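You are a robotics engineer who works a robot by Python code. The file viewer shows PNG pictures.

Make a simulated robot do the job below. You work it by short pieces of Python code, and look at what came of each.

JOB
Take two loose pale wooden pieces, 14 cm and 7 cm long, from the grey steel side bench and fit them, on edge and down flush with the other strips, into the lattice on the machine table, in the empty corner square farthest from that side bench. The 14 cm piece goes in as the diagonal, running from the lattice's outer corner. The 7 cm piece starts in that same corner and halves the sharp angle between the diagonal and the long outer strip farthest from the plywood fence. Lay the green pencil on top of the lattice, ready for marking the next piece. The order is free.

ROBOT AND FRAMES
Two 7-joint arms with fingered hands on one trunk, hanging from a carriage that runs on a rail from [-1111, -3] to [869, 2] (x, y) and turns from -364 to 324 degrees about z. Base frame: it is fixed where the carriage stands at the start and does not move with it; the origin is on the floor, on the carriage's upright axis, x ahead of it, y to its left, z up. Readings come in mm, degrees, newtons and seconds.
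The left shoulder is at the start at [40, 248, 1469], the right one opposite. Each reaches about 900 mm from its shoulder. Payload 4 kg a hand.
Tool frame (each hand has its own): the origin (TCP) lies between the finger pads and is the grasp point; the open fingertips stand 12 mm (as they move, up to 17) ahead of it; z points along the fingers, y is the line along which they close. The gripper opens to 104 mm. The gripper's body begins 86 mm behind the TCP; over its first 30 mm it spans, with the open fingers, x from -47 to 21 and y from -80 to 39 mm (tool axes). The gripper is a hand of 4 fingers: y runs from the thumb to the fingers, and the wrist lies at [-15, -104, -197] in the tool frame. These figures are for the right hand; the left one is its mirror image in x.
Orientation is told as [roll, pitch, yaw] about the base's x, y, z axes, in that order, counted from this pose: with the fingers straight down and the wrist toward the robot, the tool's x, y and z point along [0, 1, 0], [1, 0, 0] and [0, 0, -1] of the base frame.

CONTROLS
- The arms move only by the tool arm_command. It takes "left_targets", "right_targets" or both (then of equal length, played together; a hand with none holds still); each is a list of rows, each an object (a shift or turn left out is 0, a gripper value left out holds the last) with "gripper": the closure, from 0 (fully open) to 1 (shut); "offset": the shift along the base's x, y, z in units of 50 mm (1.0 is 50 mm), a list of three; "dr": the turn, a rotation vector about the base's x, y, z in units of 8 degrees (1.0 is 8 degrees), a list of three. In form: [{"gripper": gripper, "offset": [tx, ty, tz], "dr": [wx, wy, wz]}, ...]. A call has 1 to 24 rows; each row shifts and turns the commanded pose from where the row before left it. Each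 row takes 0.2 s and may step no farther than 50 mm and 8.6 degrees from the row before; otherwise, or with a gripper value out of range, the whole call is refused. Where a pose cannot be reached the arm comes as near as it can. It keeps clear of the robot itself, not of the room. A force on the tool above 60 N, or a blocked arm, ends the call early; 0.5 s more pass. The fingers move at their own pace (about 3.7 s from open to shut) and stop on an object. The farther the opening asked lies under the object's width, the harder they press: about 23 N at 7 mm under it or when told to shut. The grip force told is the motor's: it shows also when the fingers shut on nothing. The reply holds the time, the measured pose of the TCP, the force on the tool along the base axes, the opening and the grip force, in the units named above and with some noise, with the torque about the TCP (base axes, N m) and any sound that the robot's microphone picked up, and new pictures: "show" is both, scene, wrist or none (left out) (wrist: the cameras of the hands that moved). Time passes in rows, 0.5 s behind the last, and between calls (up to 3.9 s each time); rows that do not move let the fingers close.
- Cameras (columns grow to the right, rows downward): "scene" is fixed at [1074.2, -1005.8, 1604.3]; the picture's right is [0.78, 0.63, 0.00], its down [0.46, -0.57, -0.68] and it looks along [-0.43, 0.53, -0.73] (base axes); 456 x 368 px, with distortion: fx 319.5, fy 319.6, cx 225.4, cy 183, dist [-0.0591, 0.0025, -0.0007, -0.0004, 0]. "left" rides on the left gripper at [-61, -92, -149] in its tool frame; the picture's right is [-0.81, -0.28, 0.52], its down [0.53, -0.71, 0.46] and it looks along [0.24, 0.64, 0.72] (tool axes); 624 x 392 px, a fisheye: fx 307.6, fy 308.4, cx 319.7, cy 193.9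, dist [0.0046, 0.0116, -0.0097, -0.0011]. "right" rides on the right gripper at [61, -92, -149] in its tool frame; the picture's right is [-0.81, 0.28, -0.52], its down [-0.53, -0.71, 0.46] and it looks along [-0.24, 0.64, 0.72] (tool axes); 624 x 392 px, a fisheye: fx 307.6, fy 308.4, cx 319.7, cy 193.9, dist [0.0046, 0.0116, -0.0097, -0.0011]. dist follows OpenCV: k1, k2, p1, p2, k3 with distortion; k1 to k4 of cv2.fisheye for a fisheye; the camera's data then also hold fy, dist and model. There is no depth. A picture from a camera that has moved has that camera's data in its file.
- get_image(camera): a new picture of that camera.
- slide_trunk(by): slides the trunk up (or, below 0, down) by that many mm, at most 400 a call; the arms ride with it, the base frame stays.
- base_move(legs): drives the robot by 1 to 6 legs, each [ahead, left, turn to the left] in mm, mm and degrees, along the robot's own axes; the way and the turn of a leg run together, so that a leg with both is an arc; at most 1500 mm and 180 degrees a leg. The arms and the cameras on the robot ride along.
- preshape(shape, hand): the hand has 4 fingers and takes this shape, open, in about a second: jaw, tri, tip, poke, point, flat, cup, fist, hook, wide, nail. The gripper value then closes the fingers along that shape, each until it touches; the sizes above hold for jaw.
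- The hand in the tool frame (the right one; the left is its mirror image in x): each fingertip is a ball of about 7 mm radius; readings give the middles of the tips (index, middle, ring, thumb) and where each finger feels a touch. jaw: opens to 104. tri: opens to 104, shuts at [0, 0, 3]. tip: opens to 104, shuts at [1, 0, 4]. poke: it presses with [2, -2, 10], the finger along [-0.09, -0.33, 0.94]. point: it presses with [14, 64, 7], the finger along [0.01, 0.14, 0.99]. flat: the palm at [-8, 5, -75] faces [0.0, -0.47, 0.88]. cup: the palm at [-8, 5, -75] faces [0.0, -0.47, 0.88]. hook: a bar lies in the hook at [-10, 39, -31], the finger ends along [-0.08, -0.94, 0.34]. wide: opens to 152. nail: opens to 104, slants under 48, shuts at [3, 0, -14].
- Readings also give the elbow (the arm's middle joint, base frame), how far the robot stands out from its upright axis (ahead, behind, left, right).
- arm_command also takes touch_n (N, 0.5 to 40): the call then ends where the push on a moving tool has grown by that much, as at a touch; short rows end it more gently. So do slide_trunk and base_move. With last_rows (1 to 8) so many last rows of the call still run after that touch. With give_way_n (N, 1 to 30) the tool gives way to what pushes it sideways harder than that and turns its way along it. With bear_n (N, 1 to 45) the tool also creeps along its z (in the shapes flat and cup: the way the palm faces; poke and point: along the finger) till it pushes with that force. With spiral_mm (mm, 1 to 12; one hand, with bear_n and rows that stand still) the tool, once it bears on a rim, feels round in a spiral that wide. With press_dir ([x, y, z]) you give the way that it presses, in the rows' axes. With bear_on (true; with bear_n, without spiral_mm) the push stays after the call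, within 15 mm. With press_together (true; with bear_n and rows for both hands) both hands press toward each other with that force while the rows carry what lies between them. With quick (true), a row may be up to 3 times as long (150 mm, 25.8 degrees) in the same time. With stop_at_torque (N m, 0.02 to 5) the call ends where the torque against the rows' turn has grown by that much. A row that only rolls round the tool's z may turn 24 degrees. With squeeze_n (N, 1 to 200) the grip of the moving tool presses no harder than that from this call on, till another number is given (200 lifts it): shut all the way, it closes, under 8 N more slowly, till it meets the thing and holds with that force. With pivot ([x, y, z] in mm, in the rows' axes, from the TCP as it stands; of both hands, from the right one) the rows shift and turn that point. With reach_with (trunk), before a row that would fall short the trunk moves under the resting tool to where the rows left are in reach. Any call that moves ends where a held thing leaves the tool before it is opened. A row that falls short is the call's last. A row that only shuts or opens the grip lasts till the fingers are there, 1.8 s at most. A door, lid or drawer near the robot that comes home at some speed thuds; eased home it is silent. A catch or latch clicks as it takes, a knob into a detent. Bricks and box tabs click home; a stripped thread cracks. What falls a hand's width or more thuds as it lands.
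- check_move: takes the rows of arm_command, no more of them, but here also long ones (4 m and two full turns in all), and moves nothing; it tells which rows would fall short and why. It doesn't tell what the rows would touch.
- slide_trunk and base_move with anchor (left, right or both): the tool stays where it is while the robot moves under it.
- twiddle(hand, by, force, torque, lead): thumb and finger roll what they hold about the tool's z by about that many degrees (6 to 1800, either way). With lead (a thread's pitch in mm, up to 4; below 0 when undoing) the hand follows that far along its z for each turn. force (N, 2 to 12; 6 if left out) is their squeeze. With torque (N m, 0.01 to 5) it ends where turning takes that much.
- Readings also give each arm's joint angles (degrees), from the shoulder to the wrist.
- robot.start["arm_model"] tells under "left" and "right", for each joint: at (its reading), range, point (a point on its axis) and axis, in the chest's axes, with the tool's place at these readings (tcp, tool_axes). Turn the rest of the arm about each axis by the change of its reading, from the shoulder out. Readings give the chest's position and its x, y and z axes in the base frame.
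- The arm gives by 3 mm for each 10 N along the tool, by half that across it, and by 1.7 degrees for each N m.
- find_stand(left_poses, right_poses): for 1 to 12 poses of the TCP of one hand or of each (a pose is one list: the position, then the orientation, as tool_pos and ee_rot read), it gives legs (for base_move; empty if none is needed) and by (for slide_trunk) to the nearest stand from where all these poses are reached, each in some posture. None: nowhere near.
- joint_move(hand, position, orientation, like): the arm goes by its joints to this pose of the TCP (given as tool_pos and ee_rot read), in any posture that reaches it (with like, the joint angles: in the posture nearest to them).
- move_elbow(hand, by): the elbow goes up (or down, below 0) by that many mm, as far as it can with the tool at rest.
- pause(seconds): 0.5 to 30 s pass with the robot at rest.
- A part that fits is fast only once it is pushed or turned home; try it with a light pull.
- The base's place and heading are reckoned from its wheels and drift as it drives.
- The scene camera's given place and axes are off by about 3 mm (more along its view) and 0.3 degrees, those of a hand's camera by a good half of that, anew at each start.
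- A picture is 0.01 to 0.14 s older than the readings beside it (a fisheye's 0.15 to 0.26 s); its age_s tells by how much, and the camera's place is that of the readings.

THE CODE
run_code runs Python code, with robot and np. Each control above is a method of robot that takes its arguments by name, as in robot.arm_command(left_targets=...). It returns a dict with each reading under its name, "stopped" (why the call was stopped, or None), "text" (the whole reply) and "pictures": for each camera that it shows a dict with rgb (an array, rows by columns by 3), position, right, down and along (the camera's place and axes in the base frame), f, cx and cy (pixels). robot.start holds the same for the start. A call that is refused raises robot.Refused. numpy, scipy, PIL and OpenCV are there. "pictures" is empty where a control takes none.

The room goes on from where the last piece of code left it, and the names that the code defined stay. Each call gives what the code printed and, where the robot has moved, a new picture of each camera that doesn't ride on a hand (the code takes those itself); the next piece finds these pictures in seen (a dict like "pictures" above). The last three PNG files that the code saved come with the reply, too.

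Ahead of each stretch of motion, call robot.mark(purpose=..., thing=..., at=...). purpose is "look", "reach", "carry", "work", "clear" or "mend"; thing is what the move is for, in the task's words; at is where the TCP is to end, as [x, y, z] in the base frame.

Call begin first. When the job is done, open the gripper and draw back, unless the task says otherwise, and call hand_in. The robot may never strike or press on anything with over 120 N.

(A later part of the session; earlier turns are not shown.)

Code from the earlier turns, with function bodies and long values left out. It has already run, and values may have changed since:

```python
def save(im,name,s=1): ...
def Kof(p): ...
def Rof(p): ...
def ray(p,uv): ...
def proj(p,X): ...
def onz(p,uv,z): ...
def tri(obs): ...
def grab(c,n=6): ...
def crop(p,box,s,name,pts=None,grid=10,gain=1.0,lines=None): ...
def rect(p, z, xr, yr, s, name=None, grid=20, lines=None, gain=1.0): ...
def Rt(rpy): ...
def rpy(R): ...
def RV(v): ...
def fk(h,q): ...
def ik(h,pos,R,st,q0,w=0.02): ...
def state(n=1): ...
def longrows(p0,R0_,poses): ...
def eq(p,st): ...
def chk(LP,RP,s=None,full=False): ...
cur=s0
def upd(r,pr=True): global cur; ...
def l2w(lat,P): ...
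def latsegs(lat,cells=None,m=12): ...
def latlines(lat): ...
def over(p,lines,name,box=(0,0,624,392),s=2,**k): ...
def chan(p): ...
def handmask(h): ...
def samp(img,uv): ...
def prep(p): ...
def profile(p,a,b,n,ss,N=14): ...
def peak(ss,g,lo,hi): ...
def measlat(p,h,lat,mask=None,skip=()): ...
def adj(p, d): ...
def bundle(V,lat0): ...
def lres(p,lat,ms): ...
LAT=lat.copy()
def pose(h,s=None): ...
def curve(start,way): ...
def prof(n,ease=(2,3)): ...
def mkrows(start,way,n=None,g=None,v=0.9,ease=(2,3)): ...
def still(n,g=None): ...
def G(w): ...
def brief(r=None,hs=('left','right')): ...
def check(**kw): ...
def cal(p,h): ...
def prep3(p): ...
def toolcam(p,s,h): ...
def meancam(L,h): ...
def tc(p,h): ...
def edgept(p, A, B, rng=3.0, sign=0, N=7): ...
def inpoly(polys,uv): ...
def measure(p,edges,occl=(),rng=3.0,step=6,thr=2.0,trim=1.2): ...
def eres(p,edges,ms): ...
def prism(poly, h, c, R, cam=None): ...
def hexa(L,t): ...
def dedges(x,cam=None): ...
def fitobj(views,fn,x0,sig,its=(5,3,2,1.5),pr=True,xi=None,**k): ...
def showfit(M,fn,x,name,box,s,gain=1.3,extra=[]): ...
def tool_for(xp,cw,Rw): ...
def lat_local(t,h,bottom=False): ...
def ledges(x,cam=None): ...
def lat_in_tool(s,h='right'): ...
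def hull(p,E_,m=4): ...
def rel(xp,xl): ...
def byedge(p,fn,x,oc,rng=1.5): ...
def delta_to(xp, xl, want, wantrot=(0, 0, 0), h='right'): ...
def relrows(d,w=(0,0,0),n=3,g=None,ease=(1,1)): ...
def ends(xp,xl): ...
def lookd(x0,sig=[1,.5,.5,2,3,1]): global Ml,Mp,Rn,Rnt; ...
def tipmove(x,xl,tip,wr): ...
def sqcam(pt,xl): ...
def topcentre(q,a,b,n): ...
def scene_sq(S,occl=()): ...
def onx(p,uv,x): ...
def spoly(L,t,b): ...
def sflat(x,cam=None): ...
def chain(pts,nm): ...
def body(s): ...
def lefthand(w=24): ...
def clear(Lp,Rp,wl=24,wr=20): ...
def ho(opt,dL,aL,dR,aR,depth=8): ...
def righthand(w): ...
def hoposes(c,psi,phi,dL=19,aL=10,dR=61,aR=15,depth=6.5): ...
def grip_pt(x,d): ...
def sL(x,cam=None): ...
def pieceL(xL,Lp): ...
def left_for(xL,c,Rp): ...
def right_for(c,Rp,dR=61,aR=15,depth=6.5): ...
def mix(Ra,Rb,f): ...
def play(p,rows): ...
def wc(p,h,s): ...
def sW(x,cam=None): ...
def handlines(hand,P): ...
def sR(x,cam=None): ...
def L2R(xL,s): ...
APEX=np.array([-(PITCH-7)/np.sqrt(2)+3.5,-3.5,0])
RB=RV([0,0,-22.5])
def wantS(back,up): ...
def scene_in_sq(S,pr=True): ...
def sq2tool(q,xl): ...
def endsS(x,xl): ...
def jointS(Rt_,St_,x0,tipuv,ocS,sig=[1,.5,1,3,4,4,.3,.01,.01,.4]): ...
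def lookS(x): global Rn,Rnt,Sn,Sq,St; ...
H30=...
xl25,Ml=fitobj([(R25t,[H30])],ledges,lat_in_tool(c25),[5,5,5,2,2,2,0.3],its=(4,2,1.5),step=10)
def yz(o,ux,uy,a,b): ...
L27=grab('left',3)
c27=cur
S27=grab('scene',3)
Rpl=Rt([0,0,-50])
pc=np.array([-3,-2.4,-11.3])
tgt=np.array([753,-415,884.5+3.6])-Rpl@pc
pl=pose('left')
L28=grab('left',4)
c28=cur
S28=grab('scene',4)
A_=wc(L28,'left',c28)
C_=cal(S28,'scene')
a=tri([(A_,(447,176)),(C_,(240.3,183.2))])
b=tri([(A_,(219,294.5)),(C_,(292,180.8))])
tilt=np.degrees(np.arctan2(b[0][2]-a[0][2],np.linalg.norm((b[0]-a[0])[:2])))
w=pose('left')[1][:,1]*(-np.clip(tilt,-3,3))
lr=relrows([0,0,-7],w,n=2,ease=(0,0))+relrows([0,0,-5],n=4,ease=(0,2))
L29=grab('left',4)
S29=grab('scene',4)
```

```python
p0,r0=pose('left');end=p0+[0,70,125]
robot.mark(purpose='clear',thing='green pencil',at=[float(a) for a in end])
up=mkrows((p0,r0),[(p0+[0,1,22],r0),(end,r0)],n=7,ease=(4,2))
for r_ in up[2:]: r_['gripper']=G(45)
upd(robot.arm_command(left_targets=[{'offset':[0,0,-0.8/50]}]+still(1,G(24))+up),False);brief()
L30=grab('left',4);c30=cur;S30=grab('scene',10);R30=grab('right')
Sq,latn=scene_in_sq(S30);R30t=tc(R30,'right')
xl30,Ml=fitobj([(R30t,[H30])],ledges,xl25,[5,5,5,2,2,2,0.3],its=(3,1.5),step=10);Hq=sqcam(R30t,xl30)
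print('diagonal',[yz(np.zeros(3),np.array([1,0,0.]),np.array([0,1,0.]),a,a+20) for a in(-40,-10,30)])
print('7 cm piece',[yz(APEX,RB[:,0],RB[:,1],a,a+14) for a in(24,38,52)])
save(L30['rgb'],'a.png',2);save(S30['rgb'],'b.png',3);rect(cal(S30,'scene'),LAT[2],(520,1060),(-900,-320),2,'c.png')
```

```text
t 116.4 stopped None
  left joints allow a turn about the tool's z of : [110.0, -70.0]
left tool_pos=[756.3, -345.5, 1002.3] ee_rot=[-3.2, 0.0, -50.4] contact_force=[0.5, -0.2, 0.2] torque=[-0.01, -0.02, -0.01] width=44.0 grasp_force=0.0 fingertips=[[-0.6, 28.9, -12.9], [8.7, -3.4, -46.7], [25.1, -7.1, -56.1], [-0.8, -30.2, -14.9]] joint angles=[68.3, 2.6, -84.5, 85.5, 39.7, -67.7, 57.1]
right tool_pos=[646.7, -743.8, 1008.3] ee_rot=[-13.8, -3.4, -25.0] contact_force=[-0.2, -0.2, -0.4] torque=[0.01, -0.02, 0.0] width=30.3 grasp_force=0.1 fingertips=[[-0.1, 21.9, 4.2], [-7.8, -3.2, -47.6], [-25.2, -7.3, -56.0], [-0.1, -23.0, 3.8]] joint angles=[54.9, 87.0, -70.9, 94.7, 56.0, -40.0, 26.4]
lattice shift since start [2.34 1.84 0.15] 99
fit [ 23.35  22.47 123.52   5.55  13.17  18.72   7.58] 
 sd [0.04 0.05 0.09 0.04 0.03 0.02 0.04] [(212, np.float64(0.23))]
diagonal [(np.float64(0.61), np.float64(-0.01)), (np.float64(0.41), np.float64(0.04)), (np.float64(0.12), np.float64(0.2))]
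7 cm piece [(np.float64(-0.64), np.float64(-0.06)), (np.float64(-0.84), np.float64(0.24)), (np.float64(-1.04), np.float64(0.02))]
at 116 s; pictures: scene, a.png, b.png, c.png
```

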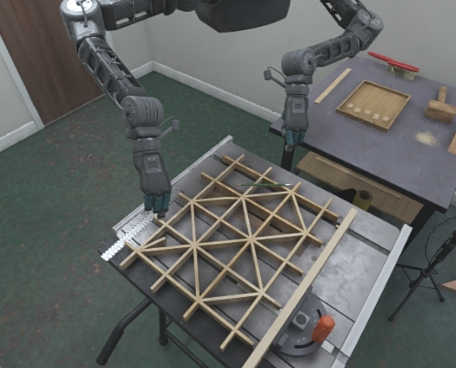

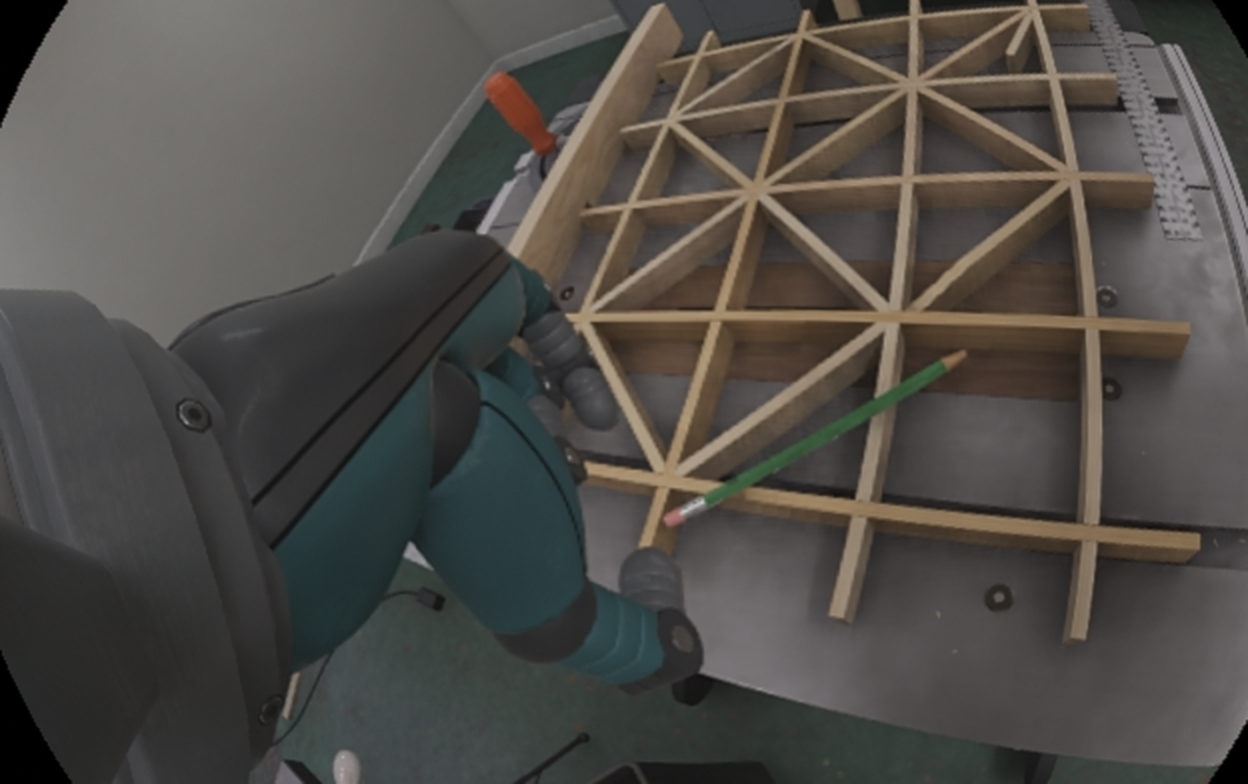

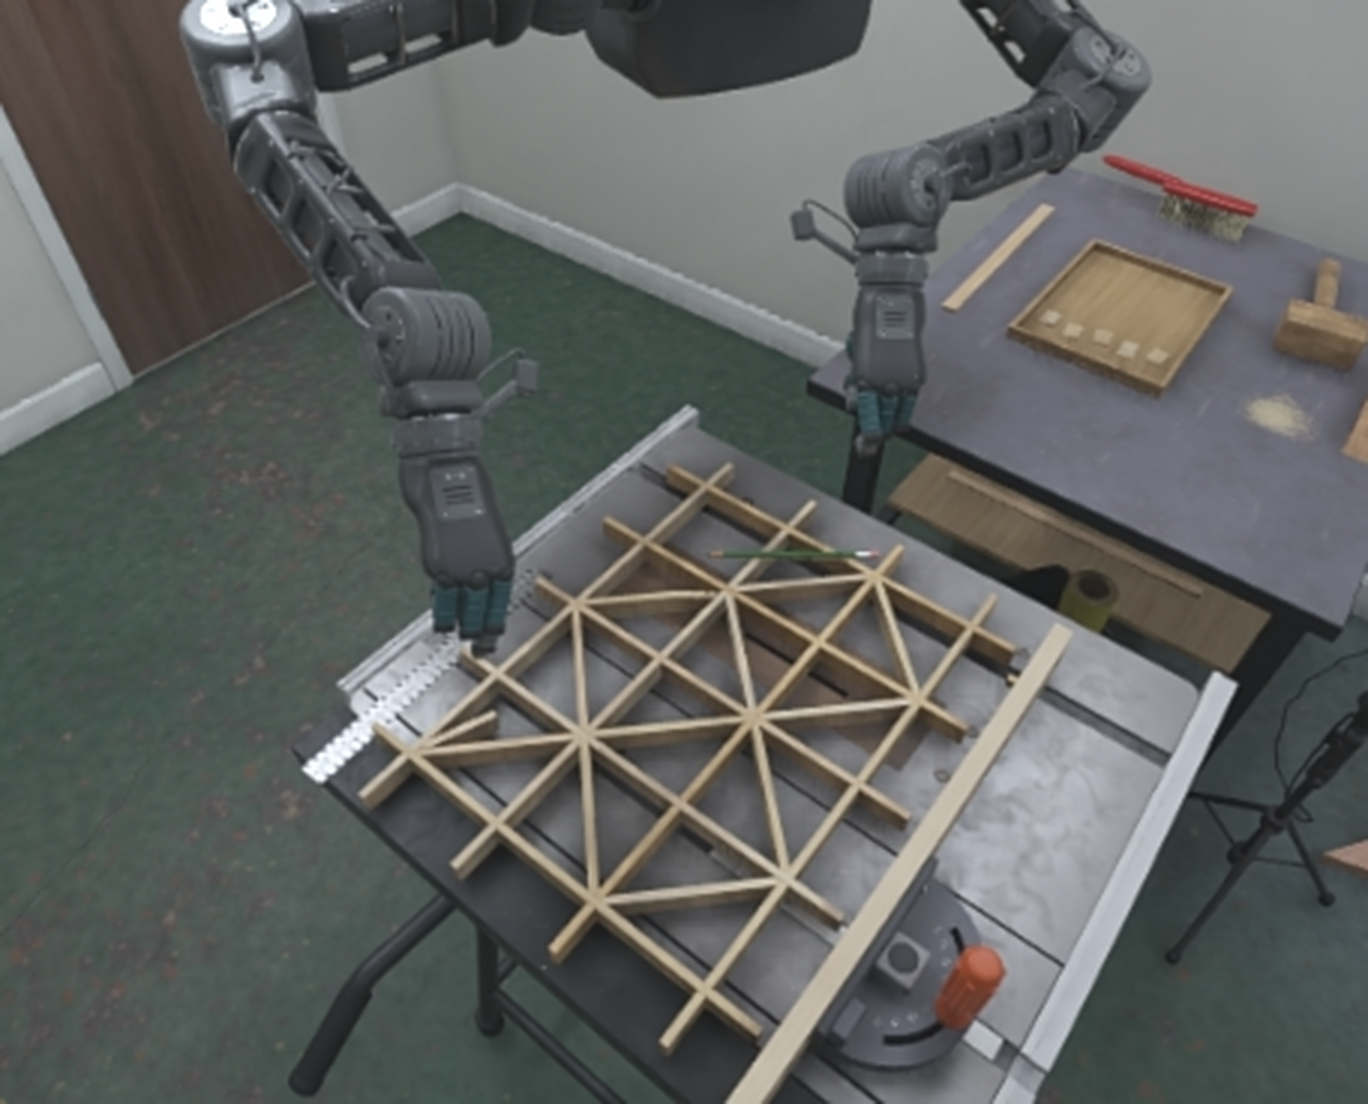

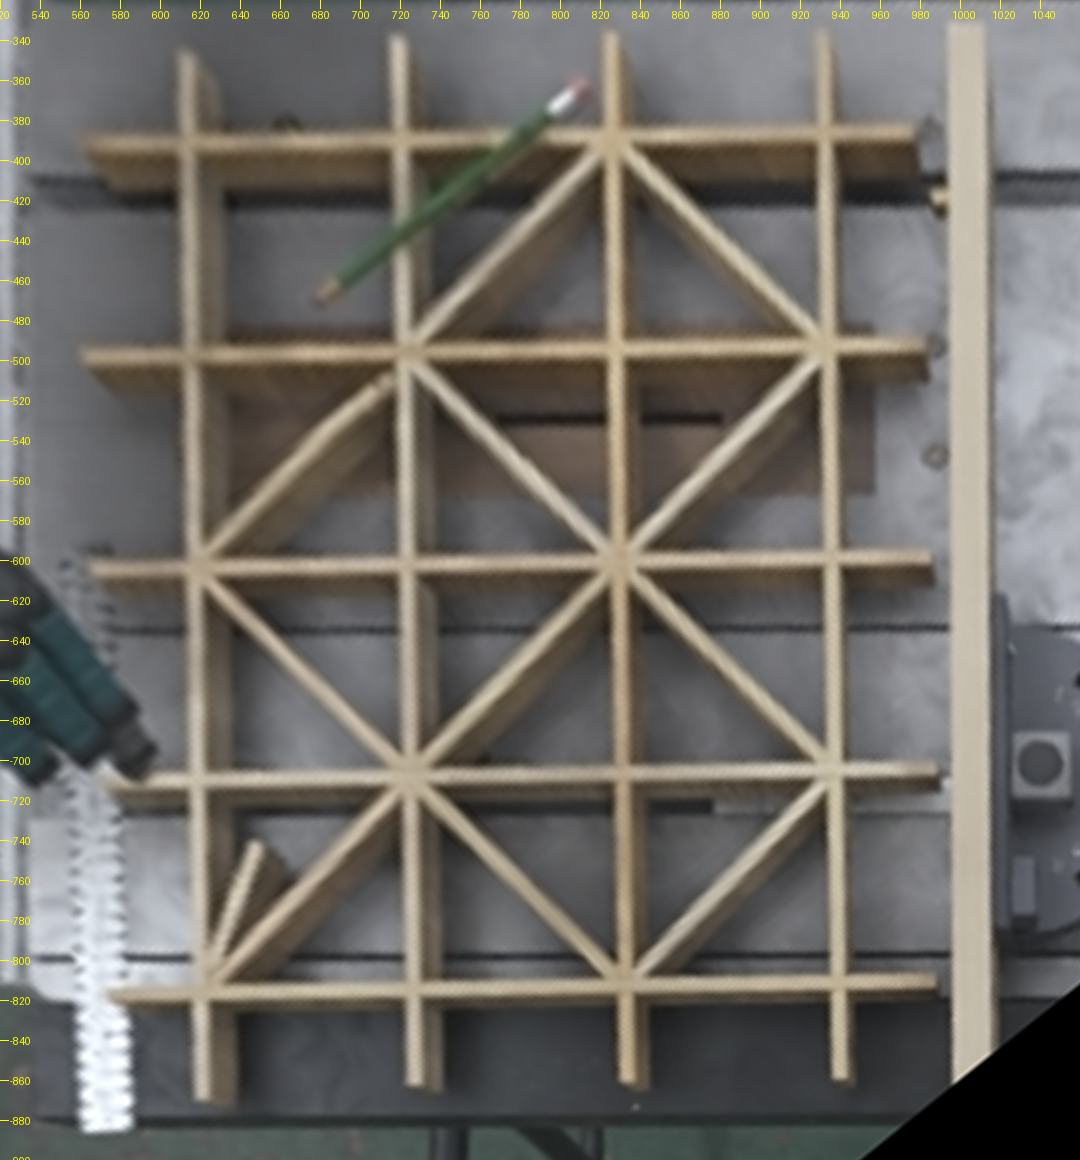

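Request:
hand_in()

```text
Handed in.
```

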